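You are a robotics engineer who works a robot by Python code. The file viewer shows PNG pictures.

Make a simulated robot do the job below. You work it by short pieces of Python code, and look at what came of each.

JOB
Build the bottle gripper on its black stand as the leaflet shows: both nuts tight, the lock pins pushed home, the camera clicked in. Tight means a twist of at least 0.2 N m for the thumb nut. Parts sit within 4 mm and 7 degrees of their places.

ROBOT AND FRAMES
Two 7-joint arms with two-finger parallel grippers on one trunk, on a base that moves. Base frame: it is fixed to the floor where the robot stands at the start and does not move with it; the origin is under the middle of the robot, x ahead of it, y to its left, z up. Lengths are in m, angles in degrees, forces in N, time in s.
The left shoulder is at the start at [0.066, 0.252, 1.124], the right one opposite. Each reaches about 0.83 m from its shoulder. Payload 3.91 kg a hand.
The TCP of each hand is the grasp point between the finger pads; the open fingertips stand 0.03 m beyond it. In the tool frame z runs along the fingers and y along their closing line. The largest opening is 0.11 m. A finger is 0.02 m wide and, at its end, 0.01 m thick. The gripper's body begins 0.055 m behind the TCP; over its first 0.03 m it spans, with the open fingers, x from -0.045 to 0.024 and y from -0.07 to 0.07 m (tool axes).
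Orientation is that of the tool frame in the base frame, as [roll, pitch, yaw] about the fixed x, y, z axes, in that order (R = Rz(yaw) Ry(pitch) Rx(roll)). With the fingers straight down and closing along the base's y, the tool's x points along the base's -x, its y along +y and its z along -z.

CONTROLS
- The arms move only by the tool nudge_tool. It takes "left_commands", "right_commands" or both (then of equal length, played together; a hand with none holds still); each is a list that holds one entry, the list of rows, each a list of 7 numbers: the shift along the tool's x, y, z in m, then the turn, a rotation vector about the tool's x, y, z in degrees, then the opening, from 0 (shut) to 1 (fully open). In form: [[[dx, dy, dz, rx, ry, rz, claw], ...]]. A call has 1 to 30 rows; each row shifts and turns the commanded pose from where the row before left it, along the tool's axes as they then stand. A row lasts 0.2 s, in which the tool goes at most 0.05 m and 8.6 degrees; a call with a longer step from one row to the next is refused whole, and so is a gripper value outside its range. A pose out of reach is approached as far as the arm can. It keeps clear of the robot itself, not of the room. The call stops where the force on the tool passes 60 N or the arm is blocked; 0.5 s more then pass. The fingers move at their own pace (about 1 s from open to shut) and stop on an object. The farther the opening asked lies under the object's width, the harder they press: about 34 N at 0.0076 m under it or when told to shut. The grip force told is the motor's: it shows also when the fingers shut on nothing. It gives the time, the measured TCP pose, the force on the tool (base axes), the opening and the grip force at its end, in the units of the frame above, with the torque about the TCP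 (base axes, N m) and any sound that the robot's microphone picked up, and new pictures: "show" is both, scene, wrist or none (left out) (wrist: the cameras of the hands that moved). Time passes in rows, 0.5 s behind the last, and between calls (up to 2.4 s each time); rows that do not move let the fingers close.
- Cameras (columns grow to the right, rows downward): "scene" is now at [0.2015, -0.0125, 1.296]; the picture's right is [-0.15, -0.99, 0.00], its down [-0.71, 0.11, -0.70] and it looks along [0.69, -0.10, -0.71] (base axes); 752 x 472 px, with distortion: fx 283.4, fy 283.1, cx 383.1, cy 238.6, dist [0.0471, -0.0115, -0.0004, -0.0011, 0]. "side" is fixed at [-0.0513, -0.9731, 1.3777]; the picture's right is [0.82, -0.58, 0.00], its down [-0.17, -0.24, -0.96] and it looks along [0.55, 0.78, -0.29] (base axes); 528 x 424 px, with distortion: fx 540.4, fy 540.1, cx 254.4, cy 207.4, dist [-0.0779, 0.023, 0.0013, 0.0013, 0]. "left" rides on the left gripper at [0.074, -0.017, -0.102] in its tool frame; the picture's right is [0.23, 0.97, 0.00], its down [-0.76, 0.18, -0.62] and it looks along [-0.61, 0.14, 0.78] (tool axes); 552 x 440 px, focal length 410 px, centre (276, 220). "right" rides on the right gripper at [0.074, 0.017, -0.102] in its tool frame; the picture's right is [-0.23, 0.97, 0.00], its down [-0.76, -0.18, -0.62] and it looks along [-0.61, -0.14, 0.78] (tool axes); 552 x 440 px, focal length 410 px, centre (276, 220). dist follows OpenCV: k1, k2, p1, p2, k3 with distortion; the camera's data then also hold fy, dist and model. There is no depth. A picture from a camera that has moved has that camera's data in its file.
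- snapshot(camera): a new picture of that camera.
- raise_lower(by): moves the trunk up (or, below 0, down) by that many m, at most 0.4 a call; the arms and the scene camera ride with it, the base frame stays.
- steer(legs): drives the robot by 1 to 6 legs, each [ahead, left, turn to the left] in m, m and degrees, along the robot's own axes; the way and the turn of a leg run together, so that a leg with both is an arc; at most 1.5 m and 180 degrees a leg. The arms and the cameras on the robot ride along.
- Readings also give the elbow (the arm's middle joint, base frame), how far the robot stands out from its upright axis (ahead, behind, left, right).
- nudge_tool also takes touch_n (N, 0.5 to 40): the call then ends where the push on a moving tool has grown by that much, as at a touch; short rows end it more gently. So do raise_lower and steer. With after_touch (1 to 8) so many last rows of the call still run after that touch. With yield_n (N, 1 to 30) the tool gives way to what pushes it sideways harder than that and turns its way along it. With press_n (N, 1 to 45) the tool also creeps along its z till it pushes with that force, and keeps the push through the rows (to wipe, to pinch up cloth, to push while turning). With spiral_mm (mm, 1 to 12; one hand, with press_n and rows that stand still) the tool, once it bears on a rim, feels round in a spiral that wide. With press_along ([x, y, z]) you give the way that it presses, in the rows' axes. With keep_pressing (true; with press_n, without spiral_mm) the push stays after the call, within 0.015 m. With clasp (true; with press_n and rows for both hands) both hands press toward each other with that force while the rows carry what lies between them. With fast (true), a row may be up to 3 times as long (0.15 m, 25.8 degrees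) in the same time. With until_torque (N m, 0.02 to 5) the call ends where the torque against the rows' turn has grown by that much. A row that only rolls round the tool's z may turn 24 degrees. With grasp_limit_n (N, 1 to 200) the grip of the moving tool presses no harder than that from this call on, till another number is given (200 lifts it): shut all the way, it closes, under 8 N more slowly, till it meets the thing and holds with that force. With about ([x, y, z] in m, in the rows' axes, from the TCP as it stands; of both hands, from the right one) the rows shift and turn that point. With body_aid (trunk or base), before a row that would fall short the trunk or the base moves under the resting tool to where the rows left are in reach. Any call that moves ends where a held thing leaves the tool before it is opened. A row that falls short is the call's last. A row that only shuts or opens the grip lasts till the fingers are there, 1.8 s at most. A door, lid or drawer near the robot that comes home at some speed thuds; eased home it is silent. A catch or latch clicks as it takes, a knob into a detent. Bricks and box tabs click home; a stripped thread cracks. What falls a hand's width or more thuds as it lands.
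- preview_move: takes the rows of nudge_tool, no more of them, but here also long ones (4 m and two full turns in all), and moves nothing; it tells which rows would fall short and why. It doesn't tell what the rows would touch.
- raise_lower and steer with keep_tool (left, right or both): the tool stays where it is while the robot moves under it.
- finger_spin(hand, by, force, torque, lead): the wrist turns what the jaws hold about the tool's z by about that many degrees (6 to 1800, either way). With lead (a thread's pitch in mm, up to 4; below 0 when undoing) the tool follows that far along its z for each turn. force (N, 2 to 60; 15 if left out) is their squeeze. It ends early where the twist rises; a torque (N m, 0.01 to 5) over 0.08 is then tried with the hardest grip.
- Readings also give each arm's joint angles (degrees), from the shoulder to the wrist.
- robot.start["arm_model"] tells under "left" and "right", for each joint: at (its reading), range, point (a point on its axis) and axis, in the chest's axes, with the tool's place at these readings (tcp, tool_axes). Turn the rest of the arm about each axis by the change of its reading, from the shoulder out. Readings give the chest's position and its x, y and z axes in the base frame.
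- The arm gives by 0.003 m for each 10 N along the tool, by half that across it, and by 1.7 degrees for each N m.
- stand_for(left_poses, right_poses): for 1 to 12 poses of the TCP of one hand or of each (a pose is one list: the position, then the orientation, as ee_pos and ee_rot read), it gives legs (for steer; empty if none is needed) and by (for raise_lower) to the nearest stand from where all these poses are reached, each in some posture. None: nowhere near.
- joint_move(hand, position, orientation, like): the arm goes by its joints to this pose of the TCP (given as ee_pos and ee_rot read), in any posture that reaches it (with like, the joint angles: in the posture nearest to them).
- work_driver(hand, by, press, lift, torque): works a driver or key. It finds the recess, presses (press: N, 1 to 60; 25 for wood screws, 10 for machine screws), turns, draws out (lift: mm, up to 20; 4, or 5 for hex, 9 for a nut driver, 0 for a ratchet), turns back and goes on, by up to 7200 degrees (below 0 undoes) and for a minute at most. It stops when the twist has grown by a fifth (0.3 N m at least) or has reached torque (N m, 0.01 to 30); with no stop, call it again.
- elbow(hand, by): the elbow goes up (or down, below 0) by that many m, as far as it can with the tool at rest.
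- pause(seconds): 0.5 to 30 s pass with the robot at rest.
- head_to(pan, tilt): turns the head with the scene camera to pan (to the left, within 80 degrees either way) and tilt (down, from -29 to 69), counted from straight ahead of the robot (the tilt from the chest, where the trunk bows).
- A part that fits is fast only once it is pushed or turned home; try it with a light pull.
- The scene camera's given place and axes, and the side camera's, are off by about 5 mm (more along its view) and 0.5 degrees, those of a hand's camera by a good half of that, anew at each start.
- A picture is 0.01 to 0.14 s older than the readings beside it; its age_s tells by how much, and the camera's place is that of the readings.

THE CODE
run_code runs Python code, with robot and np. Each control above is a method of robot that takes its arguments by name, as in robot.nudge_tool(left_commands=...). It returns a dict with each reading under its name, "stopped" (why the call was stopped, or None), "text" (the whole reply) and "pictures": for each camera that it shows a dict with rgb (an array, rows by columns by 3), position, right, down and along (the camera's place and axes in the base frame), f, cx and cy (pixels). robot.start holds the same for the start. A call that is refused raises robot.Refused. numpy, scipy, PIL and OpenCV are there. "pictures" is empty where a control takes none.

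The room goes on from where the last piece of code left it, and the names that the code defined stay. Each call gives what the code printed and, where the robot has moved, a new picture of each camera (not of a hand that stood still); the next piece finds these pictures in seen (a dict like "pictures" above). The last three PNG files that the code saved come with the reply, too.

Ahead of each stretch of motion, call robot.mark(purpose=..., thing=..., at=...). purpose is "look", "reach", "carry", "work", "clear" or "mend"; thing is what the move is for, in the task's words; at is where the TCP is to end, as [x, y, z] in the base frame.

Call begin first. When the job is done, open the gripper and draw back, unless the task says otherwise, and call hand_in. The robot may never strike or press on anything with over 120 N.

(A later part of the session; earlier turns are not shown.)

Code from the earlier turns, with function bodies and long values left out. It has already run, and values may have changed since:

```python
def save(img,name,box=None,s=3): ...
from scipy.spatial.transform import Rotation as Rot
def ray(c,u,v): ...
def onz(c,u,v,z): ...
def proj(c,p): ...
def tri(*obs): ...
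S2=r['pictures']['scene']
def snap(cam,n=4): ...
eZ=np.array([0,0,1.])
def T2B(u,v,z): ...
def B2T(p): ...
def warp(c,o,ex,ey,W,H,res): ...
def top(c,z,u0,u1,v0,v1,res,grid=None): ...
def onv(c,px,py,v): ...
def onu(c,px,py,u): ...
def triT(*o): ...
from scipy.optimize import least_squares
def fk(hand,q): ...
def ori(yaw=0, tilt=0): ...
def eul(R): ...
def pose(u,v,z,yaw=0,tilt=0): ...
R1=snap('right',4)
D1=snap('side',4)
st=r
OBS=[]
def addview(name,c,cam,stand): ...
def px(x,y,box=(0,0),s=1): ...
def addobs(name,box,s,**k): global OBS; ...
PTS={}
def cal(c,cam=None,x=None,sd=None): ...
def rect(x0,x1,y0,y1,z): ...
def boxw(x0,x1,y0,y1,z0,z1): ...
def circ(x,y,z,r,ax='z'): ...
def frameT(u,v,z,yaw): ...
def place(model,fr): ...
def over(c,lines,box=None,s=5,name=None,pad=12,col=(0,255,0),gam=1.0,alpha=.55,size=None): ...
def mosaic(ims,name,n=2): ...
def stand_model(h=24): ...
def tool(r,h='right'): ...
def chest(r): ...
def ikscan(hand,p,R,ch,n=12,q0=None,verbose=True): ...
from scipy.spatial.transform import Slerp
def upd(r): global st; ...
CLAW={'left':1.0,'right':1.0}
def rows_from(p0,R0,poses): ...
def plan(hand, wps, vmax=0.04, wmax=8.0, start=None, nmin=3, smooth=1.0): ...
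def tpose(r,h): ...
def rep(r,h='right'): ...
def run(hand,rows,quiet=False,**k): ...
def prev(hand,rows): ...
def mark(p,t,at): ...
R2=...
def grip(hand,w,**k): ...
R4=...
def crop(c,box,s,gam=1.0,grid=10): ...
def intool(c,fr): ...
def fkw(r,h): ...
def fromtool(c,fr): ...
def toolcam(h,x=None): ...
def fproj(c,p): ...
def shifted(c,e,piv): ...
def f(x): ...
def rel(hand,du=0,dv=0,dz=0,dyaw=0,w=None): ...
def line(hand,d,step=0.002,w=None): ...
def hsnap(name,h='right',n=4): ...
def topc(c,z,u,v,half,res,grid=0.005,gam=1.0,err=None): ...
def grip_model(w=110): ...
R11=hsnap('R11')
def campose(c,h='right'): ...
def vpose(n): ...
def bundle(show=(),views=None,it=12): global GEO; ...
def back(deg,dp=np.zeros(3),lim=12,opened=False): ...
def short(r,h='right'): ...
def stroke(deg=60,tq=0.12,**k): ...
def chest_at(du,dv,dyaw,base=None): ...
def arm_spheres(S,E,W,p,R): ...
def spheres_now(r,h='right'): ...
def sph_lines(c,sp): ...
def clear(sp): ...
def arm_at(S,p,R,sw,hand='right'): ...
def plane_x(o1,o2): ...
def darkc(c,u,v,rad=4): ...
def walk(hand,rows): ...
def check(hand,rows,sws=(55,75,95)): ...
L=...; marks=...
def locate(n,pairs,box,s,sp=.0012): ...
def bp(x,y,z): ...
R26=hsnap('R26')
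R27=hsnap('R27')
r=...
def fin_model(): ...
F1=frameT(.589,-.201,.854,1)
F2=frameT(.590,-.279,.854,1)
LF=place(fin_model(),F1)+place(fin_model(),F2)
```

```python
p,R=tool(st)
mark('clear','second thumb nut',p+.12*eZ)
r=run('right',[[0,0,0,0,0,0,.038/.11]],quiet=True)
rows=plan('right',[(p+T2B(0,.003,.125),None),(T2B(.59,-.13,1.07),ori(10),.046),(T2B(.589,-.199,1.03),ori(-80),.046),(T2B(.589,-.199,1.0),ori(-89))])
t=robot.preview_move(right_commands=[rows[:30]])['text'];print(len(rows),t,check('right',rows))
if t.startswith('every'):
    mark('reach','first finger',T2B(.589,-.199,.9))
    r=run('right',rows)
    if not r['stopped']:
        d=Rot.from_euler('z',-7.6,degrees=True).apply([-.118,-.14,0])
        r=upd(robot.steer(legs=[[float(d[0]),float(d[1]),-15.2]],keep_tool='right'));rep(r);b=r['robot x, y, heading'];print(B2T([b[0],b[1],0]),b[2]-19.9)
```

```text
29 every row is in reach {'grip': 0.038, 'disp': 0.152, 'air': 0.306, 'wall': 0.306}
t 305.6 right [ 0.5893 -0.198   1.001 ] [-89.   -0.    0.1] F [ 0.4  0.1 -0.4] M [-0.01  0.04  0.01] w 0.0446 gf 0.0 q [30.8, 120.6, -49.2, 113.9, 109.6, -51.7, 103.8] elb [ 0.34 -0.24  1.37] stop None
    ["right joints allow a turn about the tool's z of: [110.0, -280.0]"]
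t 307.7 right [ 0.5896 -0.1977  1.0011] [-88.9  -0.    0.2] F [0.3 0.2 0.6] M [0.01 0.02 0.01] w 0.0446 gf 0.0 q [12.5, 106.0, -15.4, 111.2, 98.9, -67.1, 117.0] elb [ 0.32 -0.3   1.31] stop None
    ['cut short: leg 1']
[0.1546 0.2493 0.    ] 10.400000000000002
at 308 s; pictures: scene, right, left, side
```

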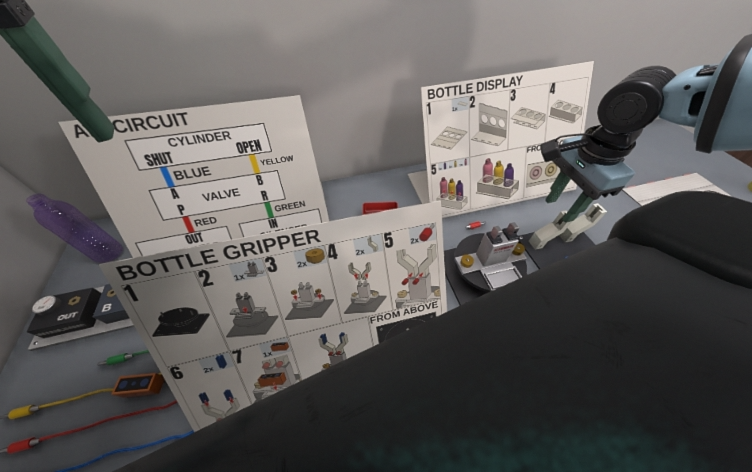

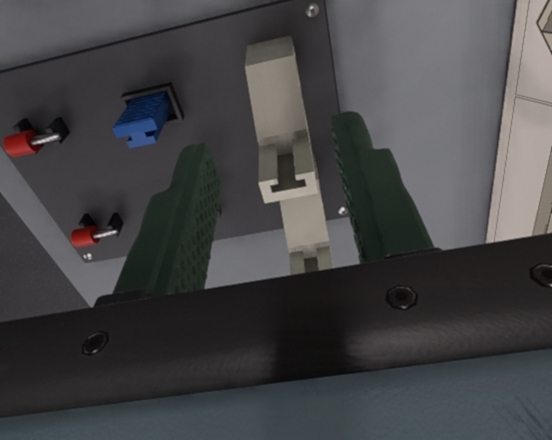

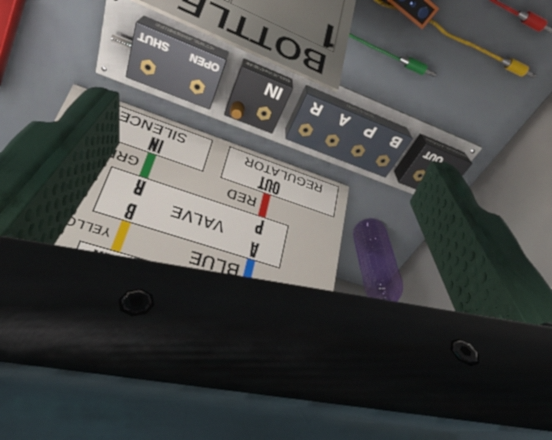

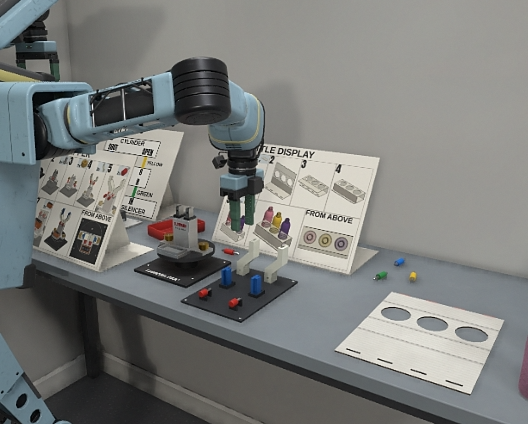

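```python
R28=hsnap('R28');L3=hsnap('L3','left');S11=snap('scene',4);addview('S11',S11,'scene',1)
def fin_model():
    return [rect(-13,13,-9.5,9.5,0),np.array([[-13,9.5,0],[-13,9.5,36],[13,9.5,36],[13,9.5,0]]),rect(-13,13,-38,-25,90),circ(-13,0,11.3,2,'x')]
F1=frameT(.5895,-.199,.8555,1);F2=frameT(.5905,-.277,.8555,1)
LF=place(fin_model(),F1)+place(fin_model(),F2)
marks(R28,['scT','f1','f2'],'a.png',box=(220,0,370,280),s=5.5,extra=LF,gam=.9);
mosaic([crop(R4,(0,115,150,275),5),crop(R11,(0,100,170,260),5)],'b.png')
```

```text
at 308 s; pictures: a.png, b.png
```

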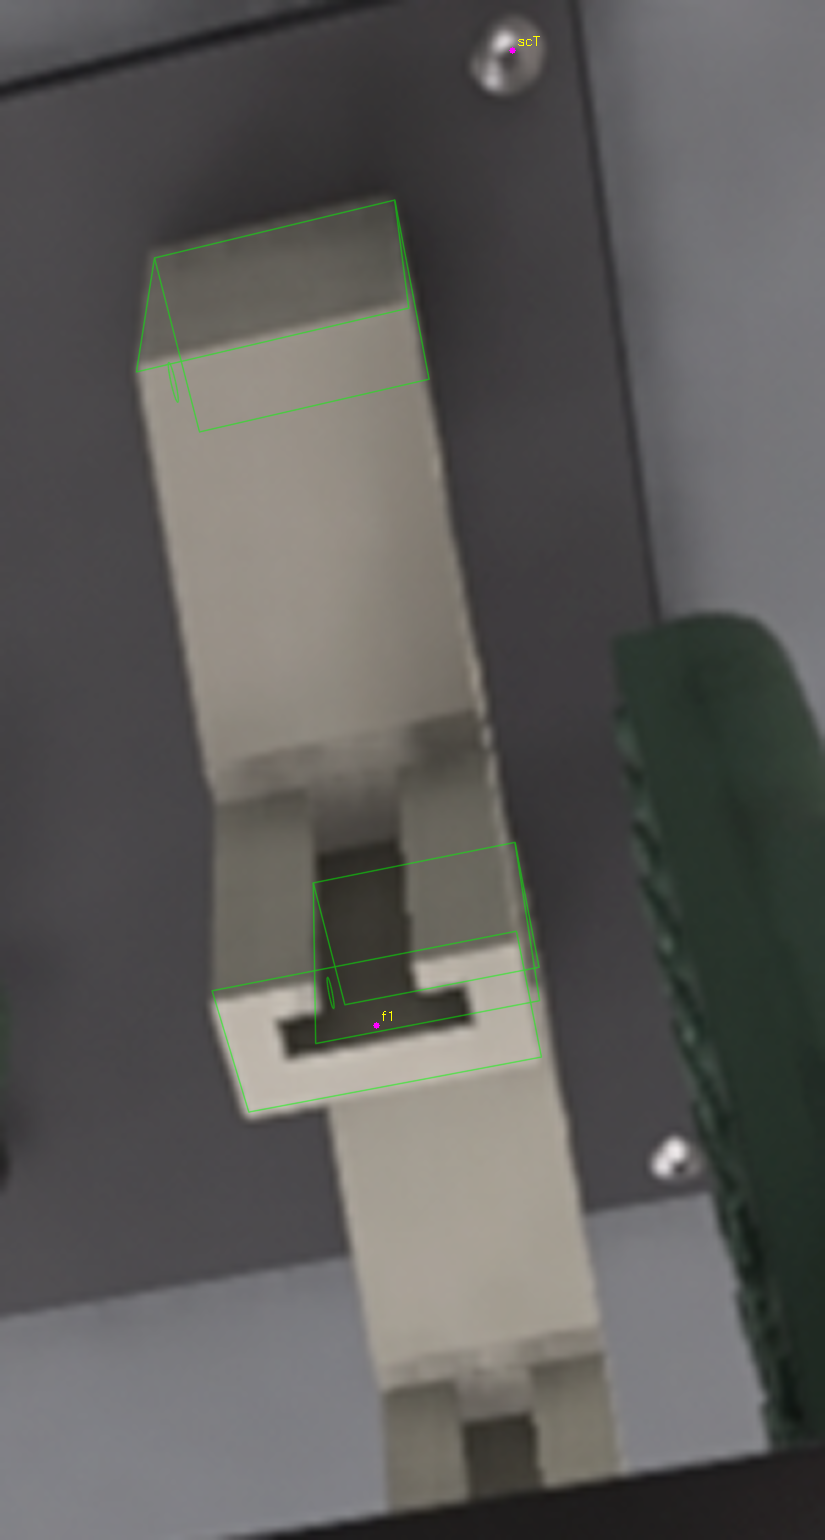

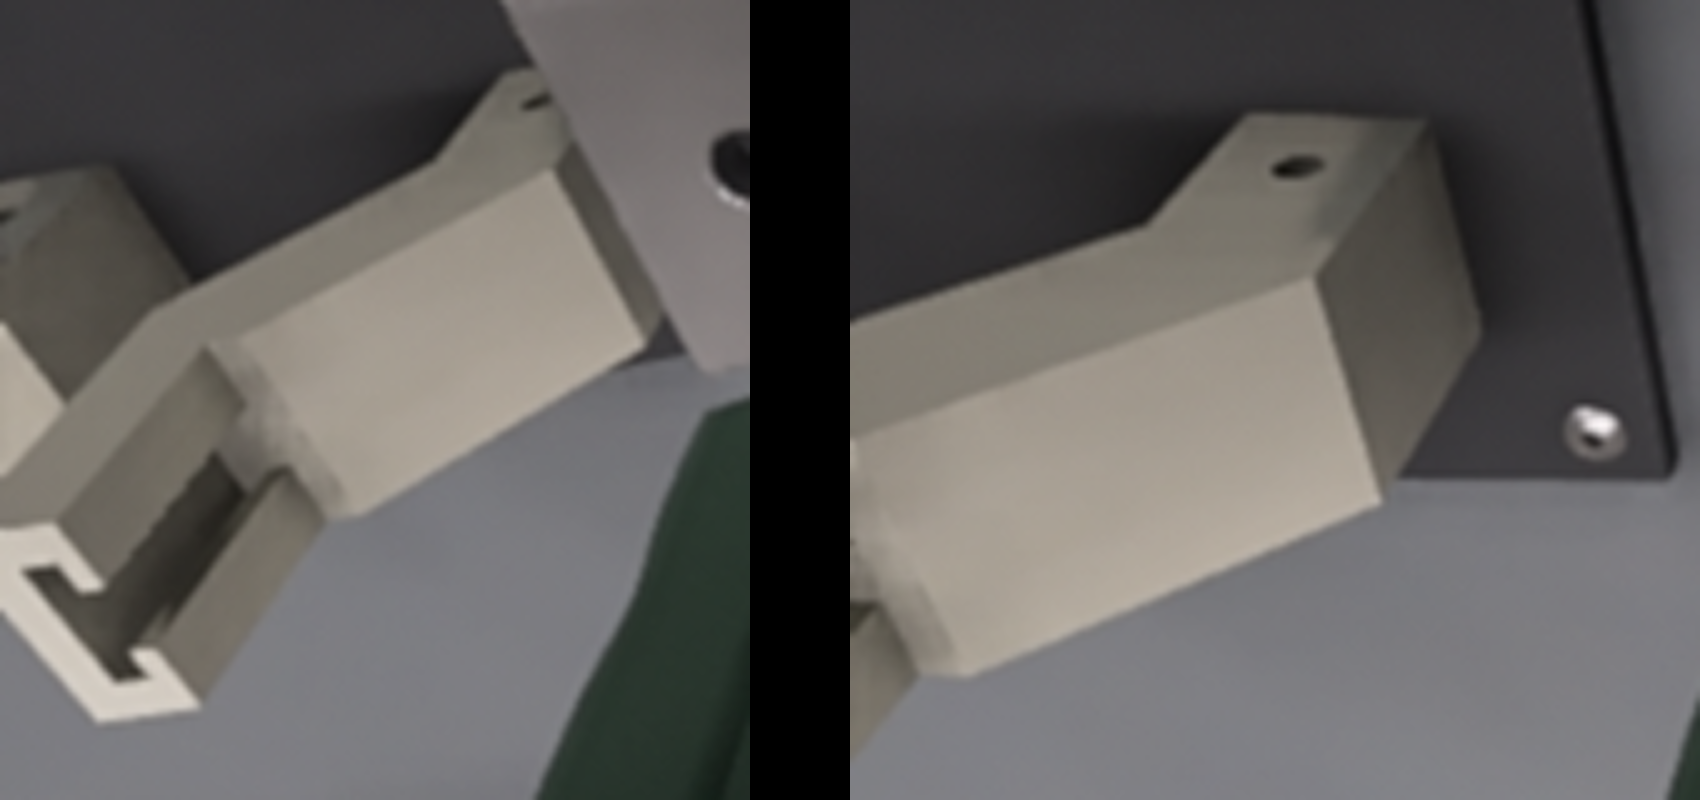

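```python
OBS=[o for o in OBS if not(o[0]=='R5' and o[1]=='jRbi0')]
addobs('R28',(220,0),5.5,A0f=(152,248),A0b=(393,192),A1f=(136,366),A1b=(408,303),A2f=(216,806),A2b=(491,752),A3f=(213,1002),A3b=(518,943),A4f=(247,1119),A4b=(540,1063),A5f=(287,1059),A5b=(475,1023),A6f=(313,982),A6b=(414,962),scT=(509,56),scT2=(676,1158))
addobs('R4',(0,115),5,A1f=(555,169),A1b=(647,346),A2f=(206,343),A2b=(331,519),A3f=(53,522),A3b=(201,707),A4b=(101,723),A5f=(21,570),A5b=(116,682),A6f=(106,589),A6b=(154,649),Ah=(536,102),A0o=(506,72),A1o=(436,160))
addobs('R11',(0,100),5,A0f=(577,121),A0b=(632,331),A1f=(465,275),A1b=(533,502),A2b=(70,674),Ah=(448,166),A0o=(399,113),A1o=(298,223),scT=(745,432),tBL=(819,478))
addobs('R14',(90,0),3,A0b=(976,547),A0f=(848,598),A1b=(1032,657),A1f=(879,711))
bundle([k for k in {o[1] for o in OBS} if k[0]=='A'],views=('R28','R4','R11','R14'))
```

```text
right [ 0.4  1.5 -2.1] [-0.19  0.36 -0.1 ]
A0b [ 0.6024 -0.188   0.8558]
A0f [ 0.5767 -0.1886  0.8558]
A0o [ 0.5752 -0.206   0.8578]
A1b [ 0.6027 -0.1895  0.8877]
A1f [ 0.5763 -0.1896  0.888 ]
A1o [ 0.5758 -0.2078  0.88  ]
A2b [ 0.6034 -0.223   0.9141]
A2f [ 0.5769 -0.2231  0.9146]
A3b [ 0.6032 -0.224   0.9466]
A3f [ 0.5771 -0.2246  0.9463]
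A4b [ 0.6033 -0.2363  0.9464]
A5b [ 0.5985 -0.2315  0.946 ]
A5f [ 0.5821 -0.2315  0.9464]
A6b [ 0.5945 -0.224   0.9467]
A6f [ 0.5859 -0.2241  0.9468]
Ah [ 0.5746 -0.1968  0.8704]
R4 rms 0.18 [2.1 0.4 0.6] [-0.01  0.01 -0.09] {} [ 0.5521 -0.0839  1.0038]
R11 rms 0.21 [-0.5  0.4 -0.7] [0.07 0.05 0.02] {} [ 0.5531 -0.1068  0.9515]
R14 rms 0.54 [-0.5 -1.7 -0.4] [ 0.17  0.06 -0.07] {'jRbi': [0.0, -1.9], 'tRbi': [-0.6, 1.2]} [ 0.5535 -0.1061  0.945 ]
R28 rms 0.22 [0.3 0.5 0.3] [ 0.01 -0.    0.03] {} [ 0.5899 -0.1972  1.0014]
at 308 s; pictures: none, as the robot has not moved
```

```python
r=run('right',plan('right',[rel('right',-.0004,-.0011,-.1005,w=.04)],vmax=.03))
R29=hsnap('R29')
r=grip('right',0,grasp_limit_n=200);R30=hsnap('R30')
if 0.022<r['right_grip_width']<0.028:
    mark('carry','first finger',bp(0,-16,83+45))
    r=run('right',line('right',.032*eZ,.005),touch_n=10);R31=hsnap('R31')
    mosaic([marks(c,['A0f','A0b','A1f','A1b'],None,box=(150,80,400,300),s=2.4,gam=.8) for c in(R29,R30,R31)],'a.png',3)
```

```text
t 309.4 right [ 0.5883 -0.1979  0.901 ] [-89.   -0.    0.1] F [-0.6 -0.3 -0.4] M [0.01 0.01 0.02] w 0.0413 gf 0.2 q [-18.8, 98.7, 5.3, 106.7, 88.4, -59.2, 119.6] elb [ 0.34 -0.31  1.25] stop None
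    ["right joints allow a turn about the tool's z of: [50.0, -290.0]"]
t 309.9 right [ 0.5882 -0.1976  0.8996] [-88.9  -0.    0.2] F [ 0.7  0.3 -0.7] M [ 0.03 -0.01  0.01] w 0.0259 gf 33.6 q [-19.1, 98.8, 5.3, 106.7, 88.4, -59.0, 119.6] elb [ 0.35 -0.31  1.25] stop None
    ['left_mean force: [0.3, 0.0, 0.37]', 'right_mean force: [0.09, -0.24, 0.14]', "right joints allow a turn about the tool's z of: [50.0, -290.0]"]
t 311.8 right [ 0.5883 -0.1974  0.9328] [-88.9  -0.    0.1] F [0.2 0.  0.5] M [0.02 0.02 0.  ] w 0.0259 gf 33.9 q [-8.2, 87.6, 7.9, 108.5, 82.7, -75.5, 118.1] elb [ 0.31 -0.32  1.2 ] stop None
    ["right joints allow a turn about the tool's z of: [70.0, -290.0]"]
at 312 s; pictures: scene, right, side, a.png
```

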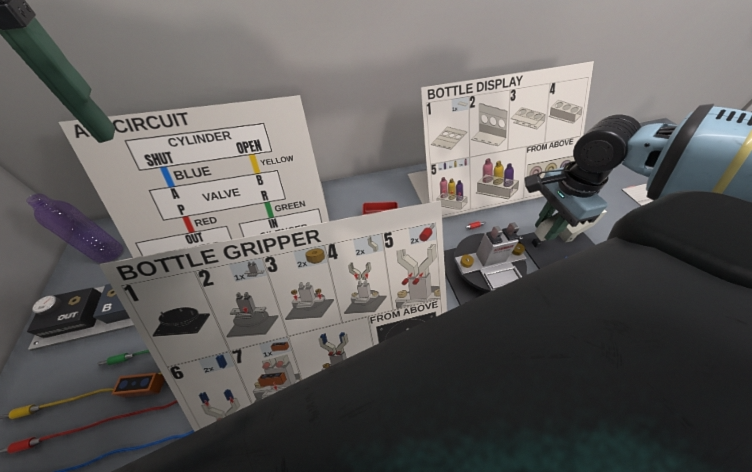

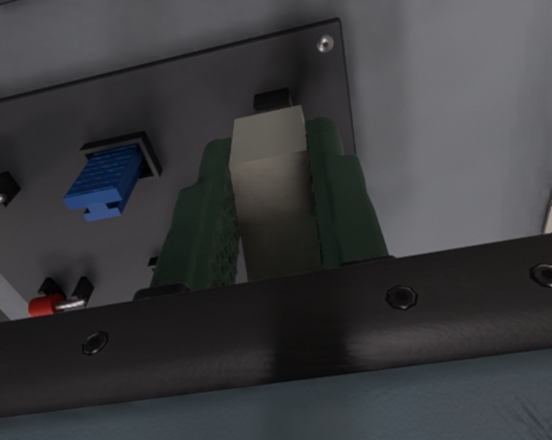

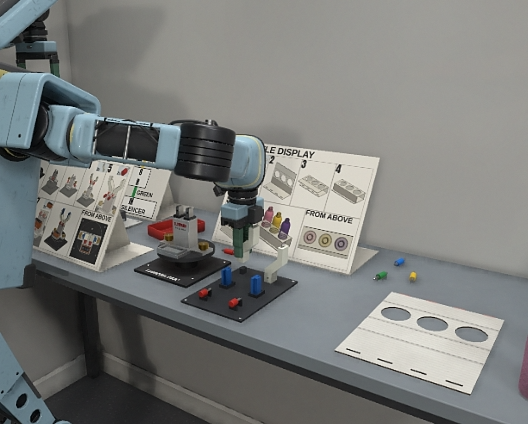

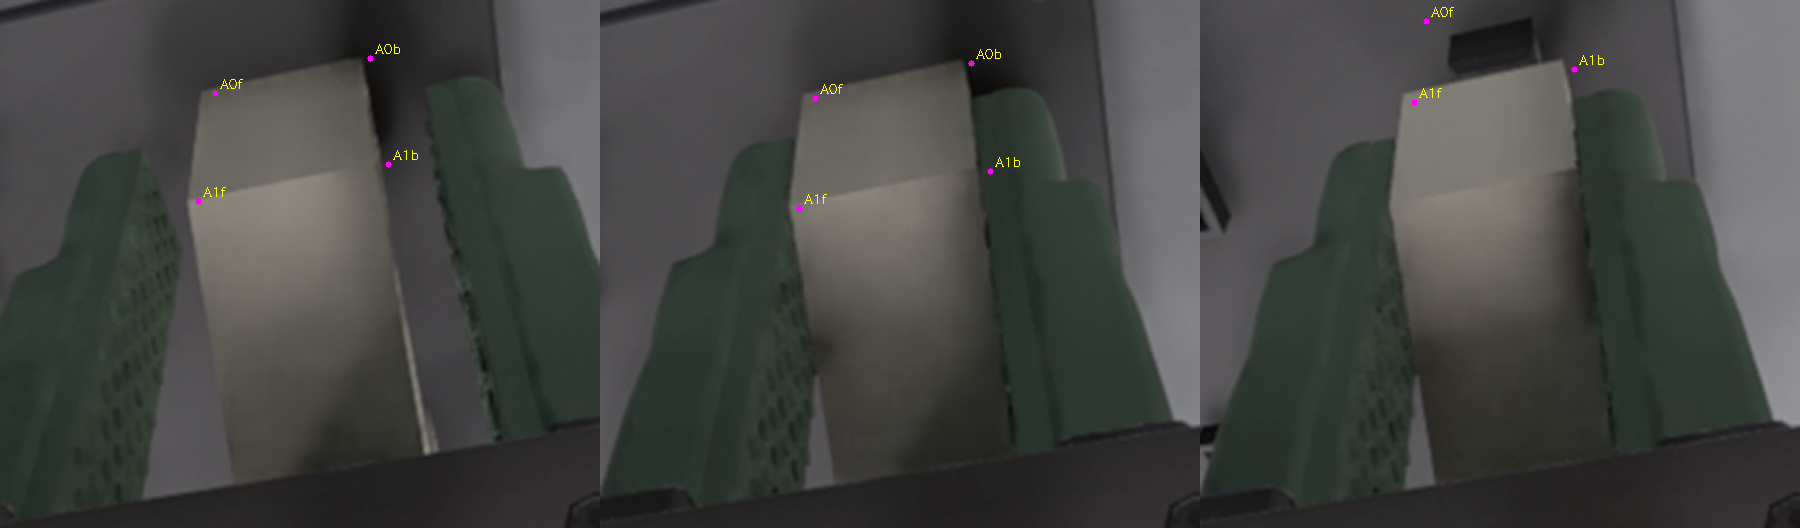

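```python
p,R=tool(st);tg=bp(0,-16,83+44.5+36)
rows=plan('right',[(T2B(.585,-.185,1.07),None),(tg+T2B(0,-.01,.012),ori(-89.1)),(tg,None)],vmax=.035)
t=robot.preview_move(right_commands=[rows])['text'];print(len(rows),t,check('right',rows))
if t.startswith('every'):
    r=run('right',rows);R32=hsnap('R32')
    marks(R32,['jRfi','jRbi','tRfi','tRbi','jLfi','pBR','piBR','scFR','scBR'],'a.png',box=(100,0,450,200),s=4.6,extra=L,gam=.7);
    marks(R31,['scT'],'b.png',box=(210,10,360,180),s=5,gam=.6);
```

```text
10 every row is in reach {'grip': 0.086, 'disp': 0.125, 'air': 0.384, 'wall': 0.307}
t 314.2 right [ 0.5535 -0.0655  1.0643] [-89.   -0.    0.1] F [-0.  -0.3 -0.1] M [-0.04  0.    0.01] w 0.0259 gf 34.3 q [-9.5, 103.4, 25.3, 129.2, 98.9, -81.8, 143.7] elb [ 0.35 -0.3   1.29] stop None
    ["right joints allow a turn about the tool's z of: [30.0, -310.0]"]
at 314 s; pictures: scene, right, side, a.png, b.png
```

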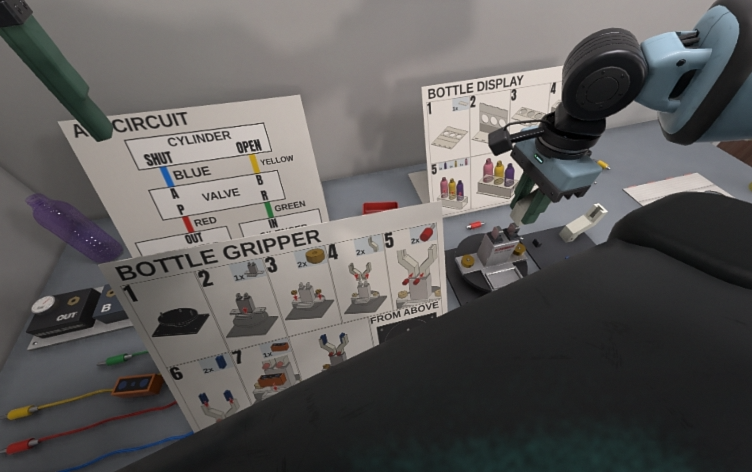

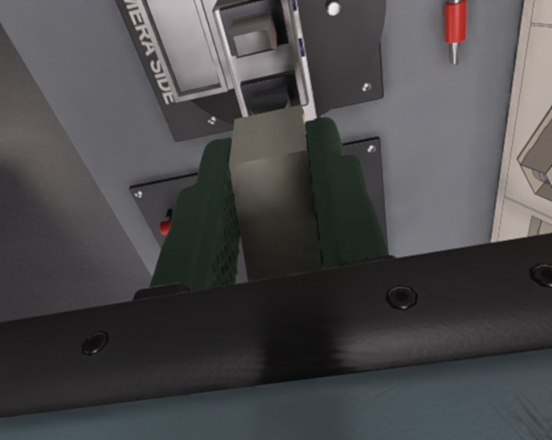

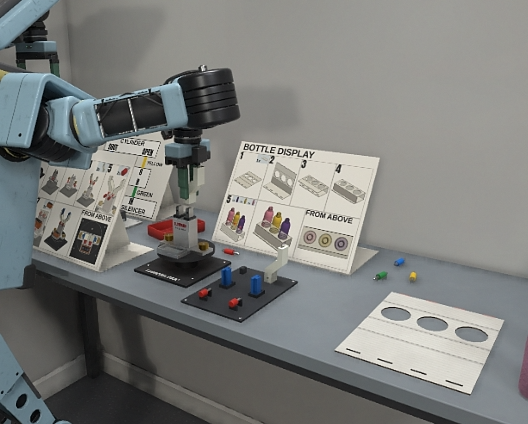

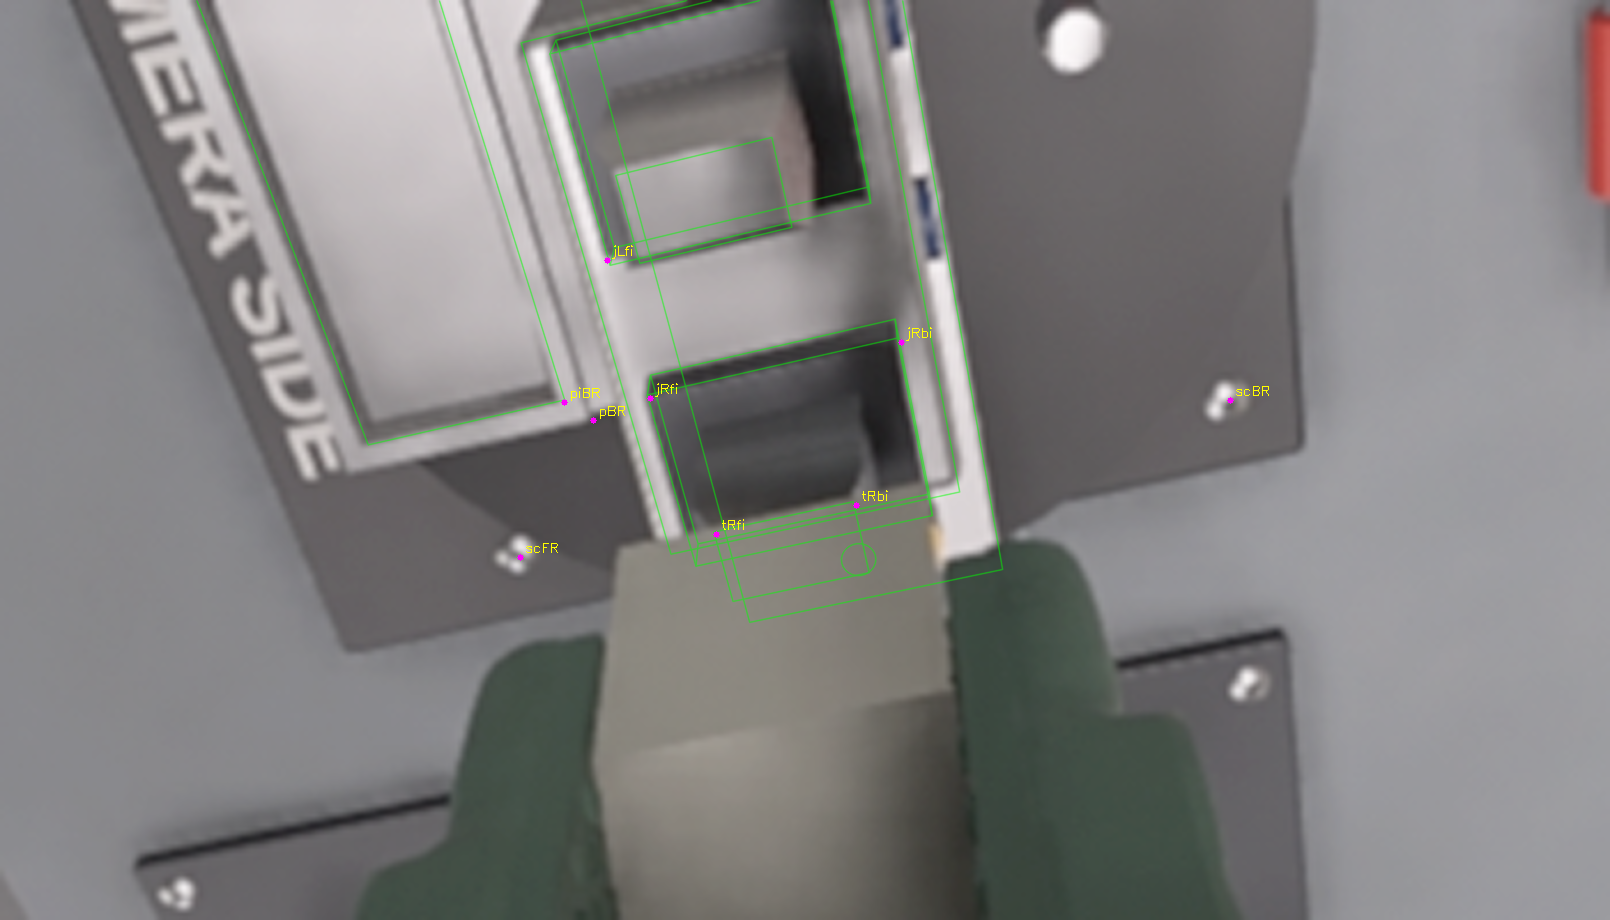

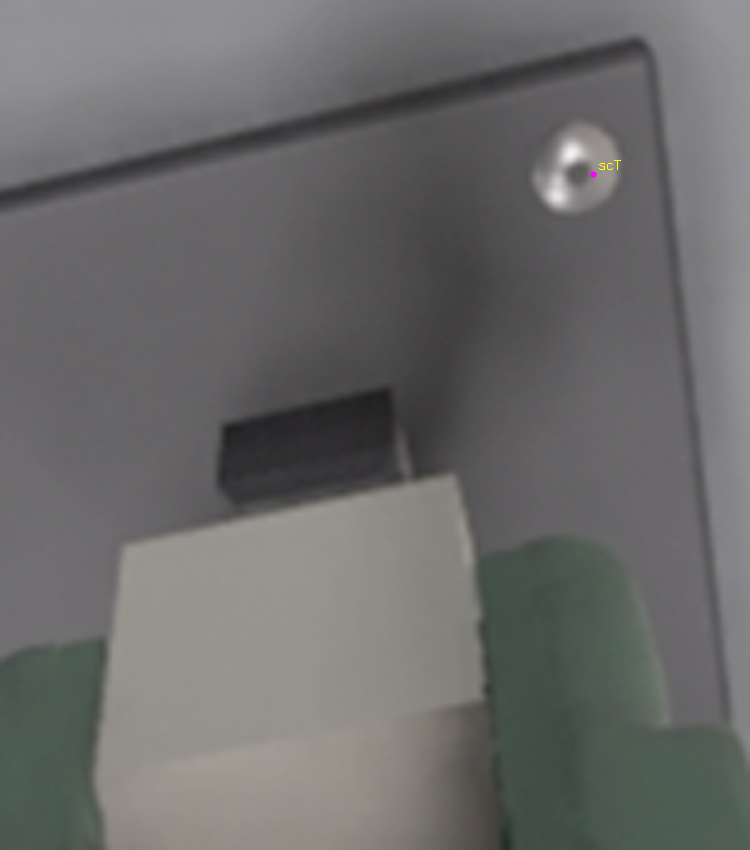

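```python
addobs('R32',(100,0),4.6,jRfi0=(647,375),jRbi0=(896,318),tLfo=(613,168),tLfi=(637,255),piBR=(561,399),piFR=(366,440),scFR=(516,554),scBR=(1227,400),sBR=(1302,447),sFR=(348,653),scT=(1249,685),key=(1074,40),tFL=(138,867))
addobs('R31',(210,10),5,scT=(578,173))
bundle(('jRfi','jRbi','jRfo','jLfi','jLbo','tRfi','tRbo','tLfi','tLbo','piBR','piFR','piFL','phR'),views=('R32',))
def fit_in_tool(model,uv,h='right',free=(1,1,1,0,0,0),x0=None,sig=None):
    tc=toolcam(h);model=np.array(model,float)/1000;uv=np.array(uv);x0=np.zeros(6) if x0 is None else np.array(x0,float)
    sig=np.array(sig if sig is not None else [50,50,50,.3,.3,.3],float)
    def f(x): return np.concatenate([((fproj(tc,Rot.from_rotvec(np.radians(x[3:])).apply(model)+x[:3]/1000)-uv)/.4).ravel(),(x-x0)/sig])
    s=least_squares(f,x0);print('in tool',s.x.round(2),'+-',np.sqrt(np.diag(np.linalg.inv(s.jac.T@s.jac))).round(2),'res',(s.fun[:-6]*.4).round(1));return s.x
xa=fit_in_tool([(9.4,-13.1,0),(9.4,13.1,0),(9.4,-13.1,-32.2),(9.4,13.1,-32.2)],[px(*q,(100,0),4.6) for q in[(618,548),(925,483),(592,757),(952,690)]],x0=[0,0,44.5,0,0,0],sig=[2,.5,.8,.3,.5,.3])
p,R=vpose('R32');cur=p+R@xa[:3]/1000;jaw=(PTS['jRbi']+PTS['jRfo'])/2;d=B2T(jaw-cur);print(B2T(cur),B2T(jaw),d)
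```

```text
right [ 0.5  1.5 -2.2] [-0.18  0.36 -0.09]
jLbo [ 0.5649 -0.0251  0.9846]
jLfi [ 0.5396 -0.0429  0.9825]
jRbi [ 0.5657 -0.0565  0.9823]
jRfi [ 0.54   -0.0568  0.9824]
jRfo [ 0.5402 -0.0755  0.9822]
phR [ 0.5448 -0.0661  0.9937]
piBR [ 0.5167 -0.0803  0.9103]
piFR [ 0.4877 -0.0803  0.9117]
tLbo [ 0.5587 -0.0304  1.0053]
tLfi [ 0.5458 -0.0371  1.0052]
tRbo [ 0.5595 -0.0695  1.0049]
tRfi [ 0.5462 -0.0625  1.0047]
R32 rms 0.36 [ 0.3 -0.1  0.8] [0.08 0.02 0.11] {'piFR': [-0.9, 1.1]} [ 0.5538 -0.0656  1.0651]
in tool [ 0.62 -0.1  44.28  0.05  1.72  0.32] +- [0.25 0.12 0.51 0.19 0.25 0.23] res [ 0.4  0.4  0.1  0.3 -0.4  0.2  0.  -0.8]
[ 0.5537 -0.0649  1.0208] [ 0.5529 -0.066   0.9823] [-0.0008 -0.0011 -0.0386]
at 314 s; pictures: none, as the robot has not moved
```

```python
FM=[(9.4,-13.1,0),(9.4,13.1,0),(9.4,-13.1,-32.2),(9.4,13.1,-32.2)]
xa=fit_in_tool(FM,[px(*q,(100,0),4.6) for q in[(618,548),(925,483),(592,757),(952,690)]],x0=[0,0,44.5,0,2.2,0],sig=[2,.5,.8,.2,.3,.2])
def goto_true(view,pt,Rt,n=3,hand='right',claw=None):
    p,R=vpose(view);sl=Slerp([0,1],Rot.from_matrix([R,Rt]));c=CLAW[hand] if claw is None else claw/.11
    ts=[(1-np.cos(np.pi*i/n))/2 for i in range(1,n+1)]
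    return rows_from(p,R,[(p+(pt-p)*t,sl(t).as_matrix(),c) for t in ts])
Rt=ori(-89.13,2.15);pt=jaw+.027*eZ-Rt@xa[:3]/1000
r=run('right',goto_true('R32',pt,Rt))
r=run('right',line('right',-.034*eZ,.0015),touch_n=6)
print('bottom over jaw',(tool(st)[0]+Rt@xa[:3]/1000-jaw)[2])
R33=hsnap('R33');marks(R33,['jRfi','jRbi','jLfi','pBR','piBR','scFR','scBR'],'a.png',box=(100,0,450,200),s=4,extra=L,gam=.7);
```

```text
in tool [ 0.64 -0.11 44.68  0.01  2.27  0.19] +- [0.25 0.11 0.5  0.15 0.21 0.17] res [ 0.4  0.1 -0.  -0.1 -0.2  0.6 -0.1 -0.5]
t 315.2 right [ 0.5521 -0.0646  1.0505] [-89.3   2.4   0.1] F [-0.2  0.4 -0.7] M [-0.01 -0.02  0.01] w 0.0259 gf 33.5 q [-11.8, 105.8, 24.5, 129.9, 96.9, -80.0, 146.1] elb [ 0.36 -0.29  1.3 ] stop None
    ["right joints allow a turn about the tool's z of: [30.0, -310.0]"]
t 319.6 right [ 0.5533 -0.0639  1.0279] [-89.4   2.1   0. ] F [ 0.3 -0.4  0. ] M [ 0.03 -0.02  0.02] w 0.0259 gf 34.2 q [-15.3, 106.6, 23.2, 130.0, 93.9, -76.0, 147.0] elb [ 0.37 -0.29  1.3 ] stop stopped in row 19 (right hand): the force on the tool changed by as much as was asked; the commanded pose now lies on the row's line, as far along as the tool got
    ["right joints allow a turn about the tool's z of: [20.0, -310.0]", "stopped in row 19 (right hand): the force on the tool changed by as much as was asked; the commanded pose now lies on the row's line, as far along as the tool got"]
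bottom over jaw 0.0009667620542224142
at 320 s; pictures: scene, right, side, a.png
```

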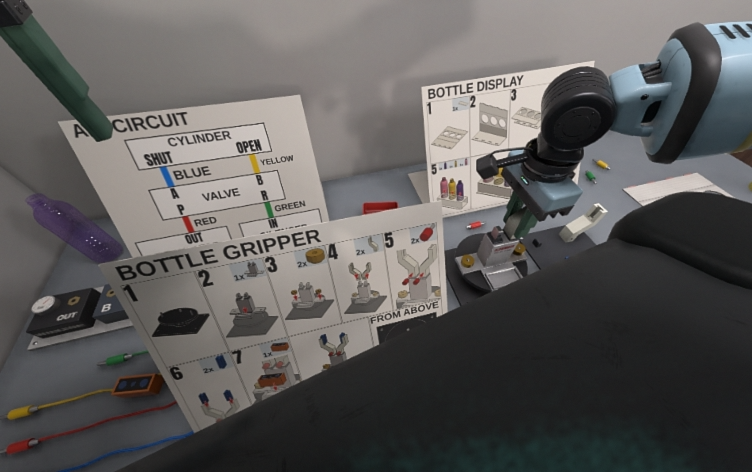

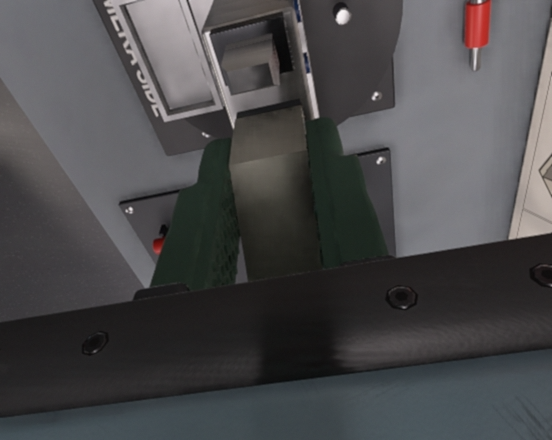

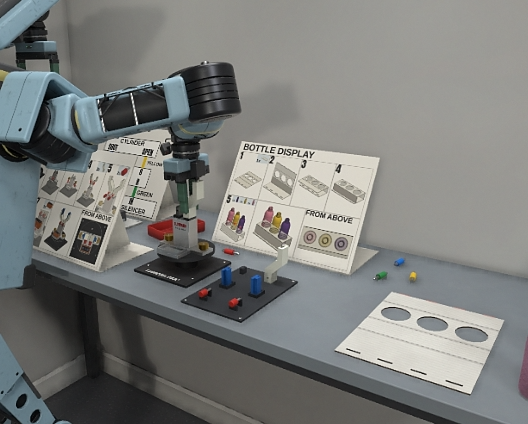

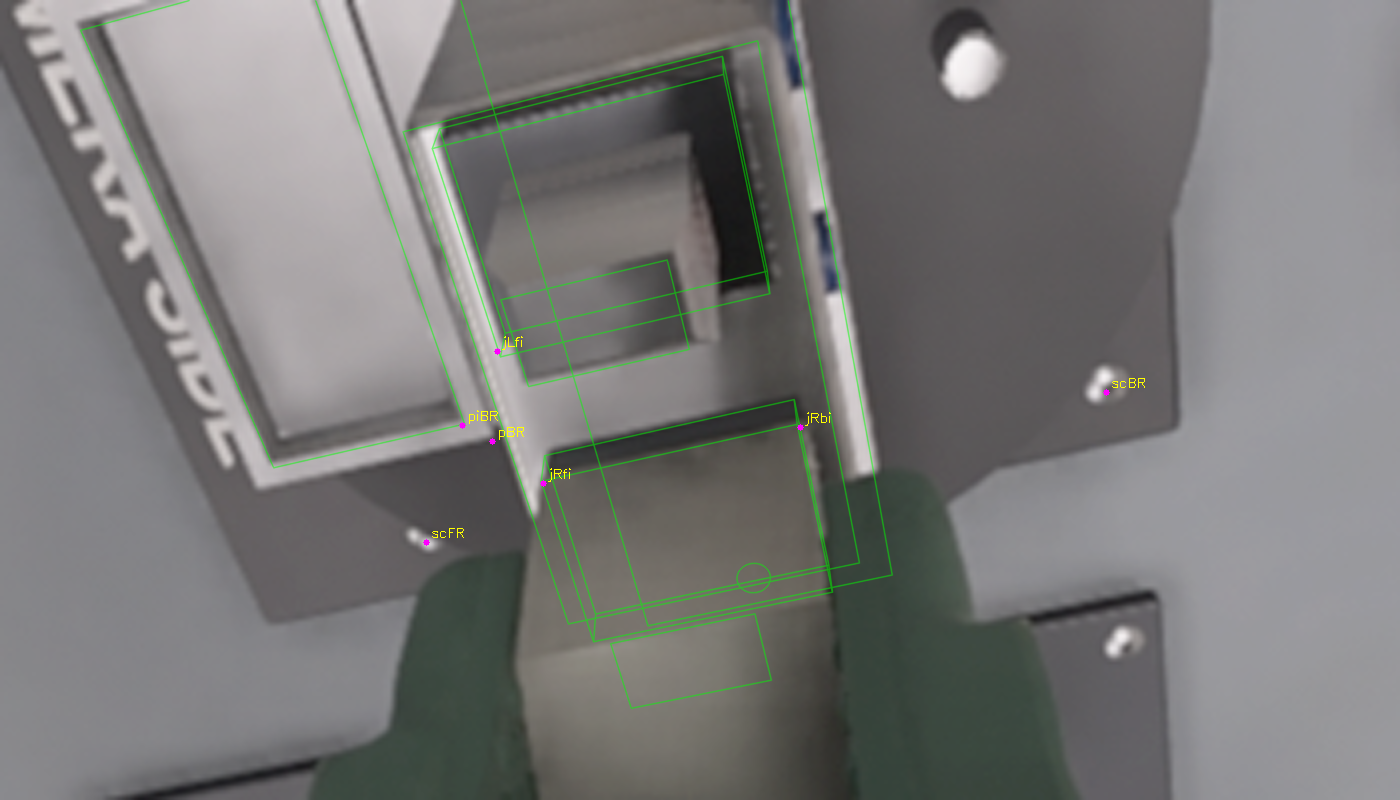

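```python
mark('work','first finger',tool(st)[0])
r=run('right',line('right',-.003*eZ,.0015));
p,R=tool(st);mark('clear','first finger',p+.09*eZ)
r=grip('right',.044,quiet=True)
mark('reach','second finger',T2B(.5905,-.2775,.9))
rows=plan('right',[(p+T2B(0,-.015,.10),None),(T2B(.5905,-.265,1.10),ori(-89,-2.2)),(T2B(.5905,-.2775,1.0),None)])
t=robot.preview_move(right_commands=[rows])['text'];print(len(rows),t)
if t.startswith('every'):
    r=run('right',rows);R34=hsnap('R34')
    dB=PTS['f2']-PTS['f1'];dB[2]=0
    for k in('0f','0b','1f','1b','3f','3b','4b'): PTS['_B'+k]=PTS['A'+k]+dB
    marks(R34,['_B0f','_B0b','_B1f','_B1b','_B3f','_B3b','_B4b','tBR'],'a.png',box=(0,0,400,280),s=4,gam=.9);
```

```text
t 320.2 right [ 0.5532 -0.0638  1.0278] [-89.3   2.5   0. ] F [-1.3 -1.1  8.6] M [-0.1   0.02 -0.03] w 0.0259 gf 34.1 q [-15.5, 106.8, 23.2, 130.0, 93.8, -75.8, 147.1] elb [ 0.37 -0.29  1.3 ] stop None
    ["right joints allow a turn about the tool's z of: [20.0, -320.0]"]
12 every row is in reach
t 324.0 right [ 0.5895 -0.2787  0.9959] [-89.1  -2.2   0. ] F [ 0.5 -0.5 -0.5] M [ 0.01 -0.03 -0.03] w 0.0437 gf 0.0 q [-7.0, 74.1, 30.9, 98.5, 78.7, -98.8, 100.1] elb [ 0.29 -0.31  1.14] stop None
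    ["right joints allow a turn about the tool's z of: [70.0, -270.0]"]
at 324 s; pictures: scene, right, side, a.png
```

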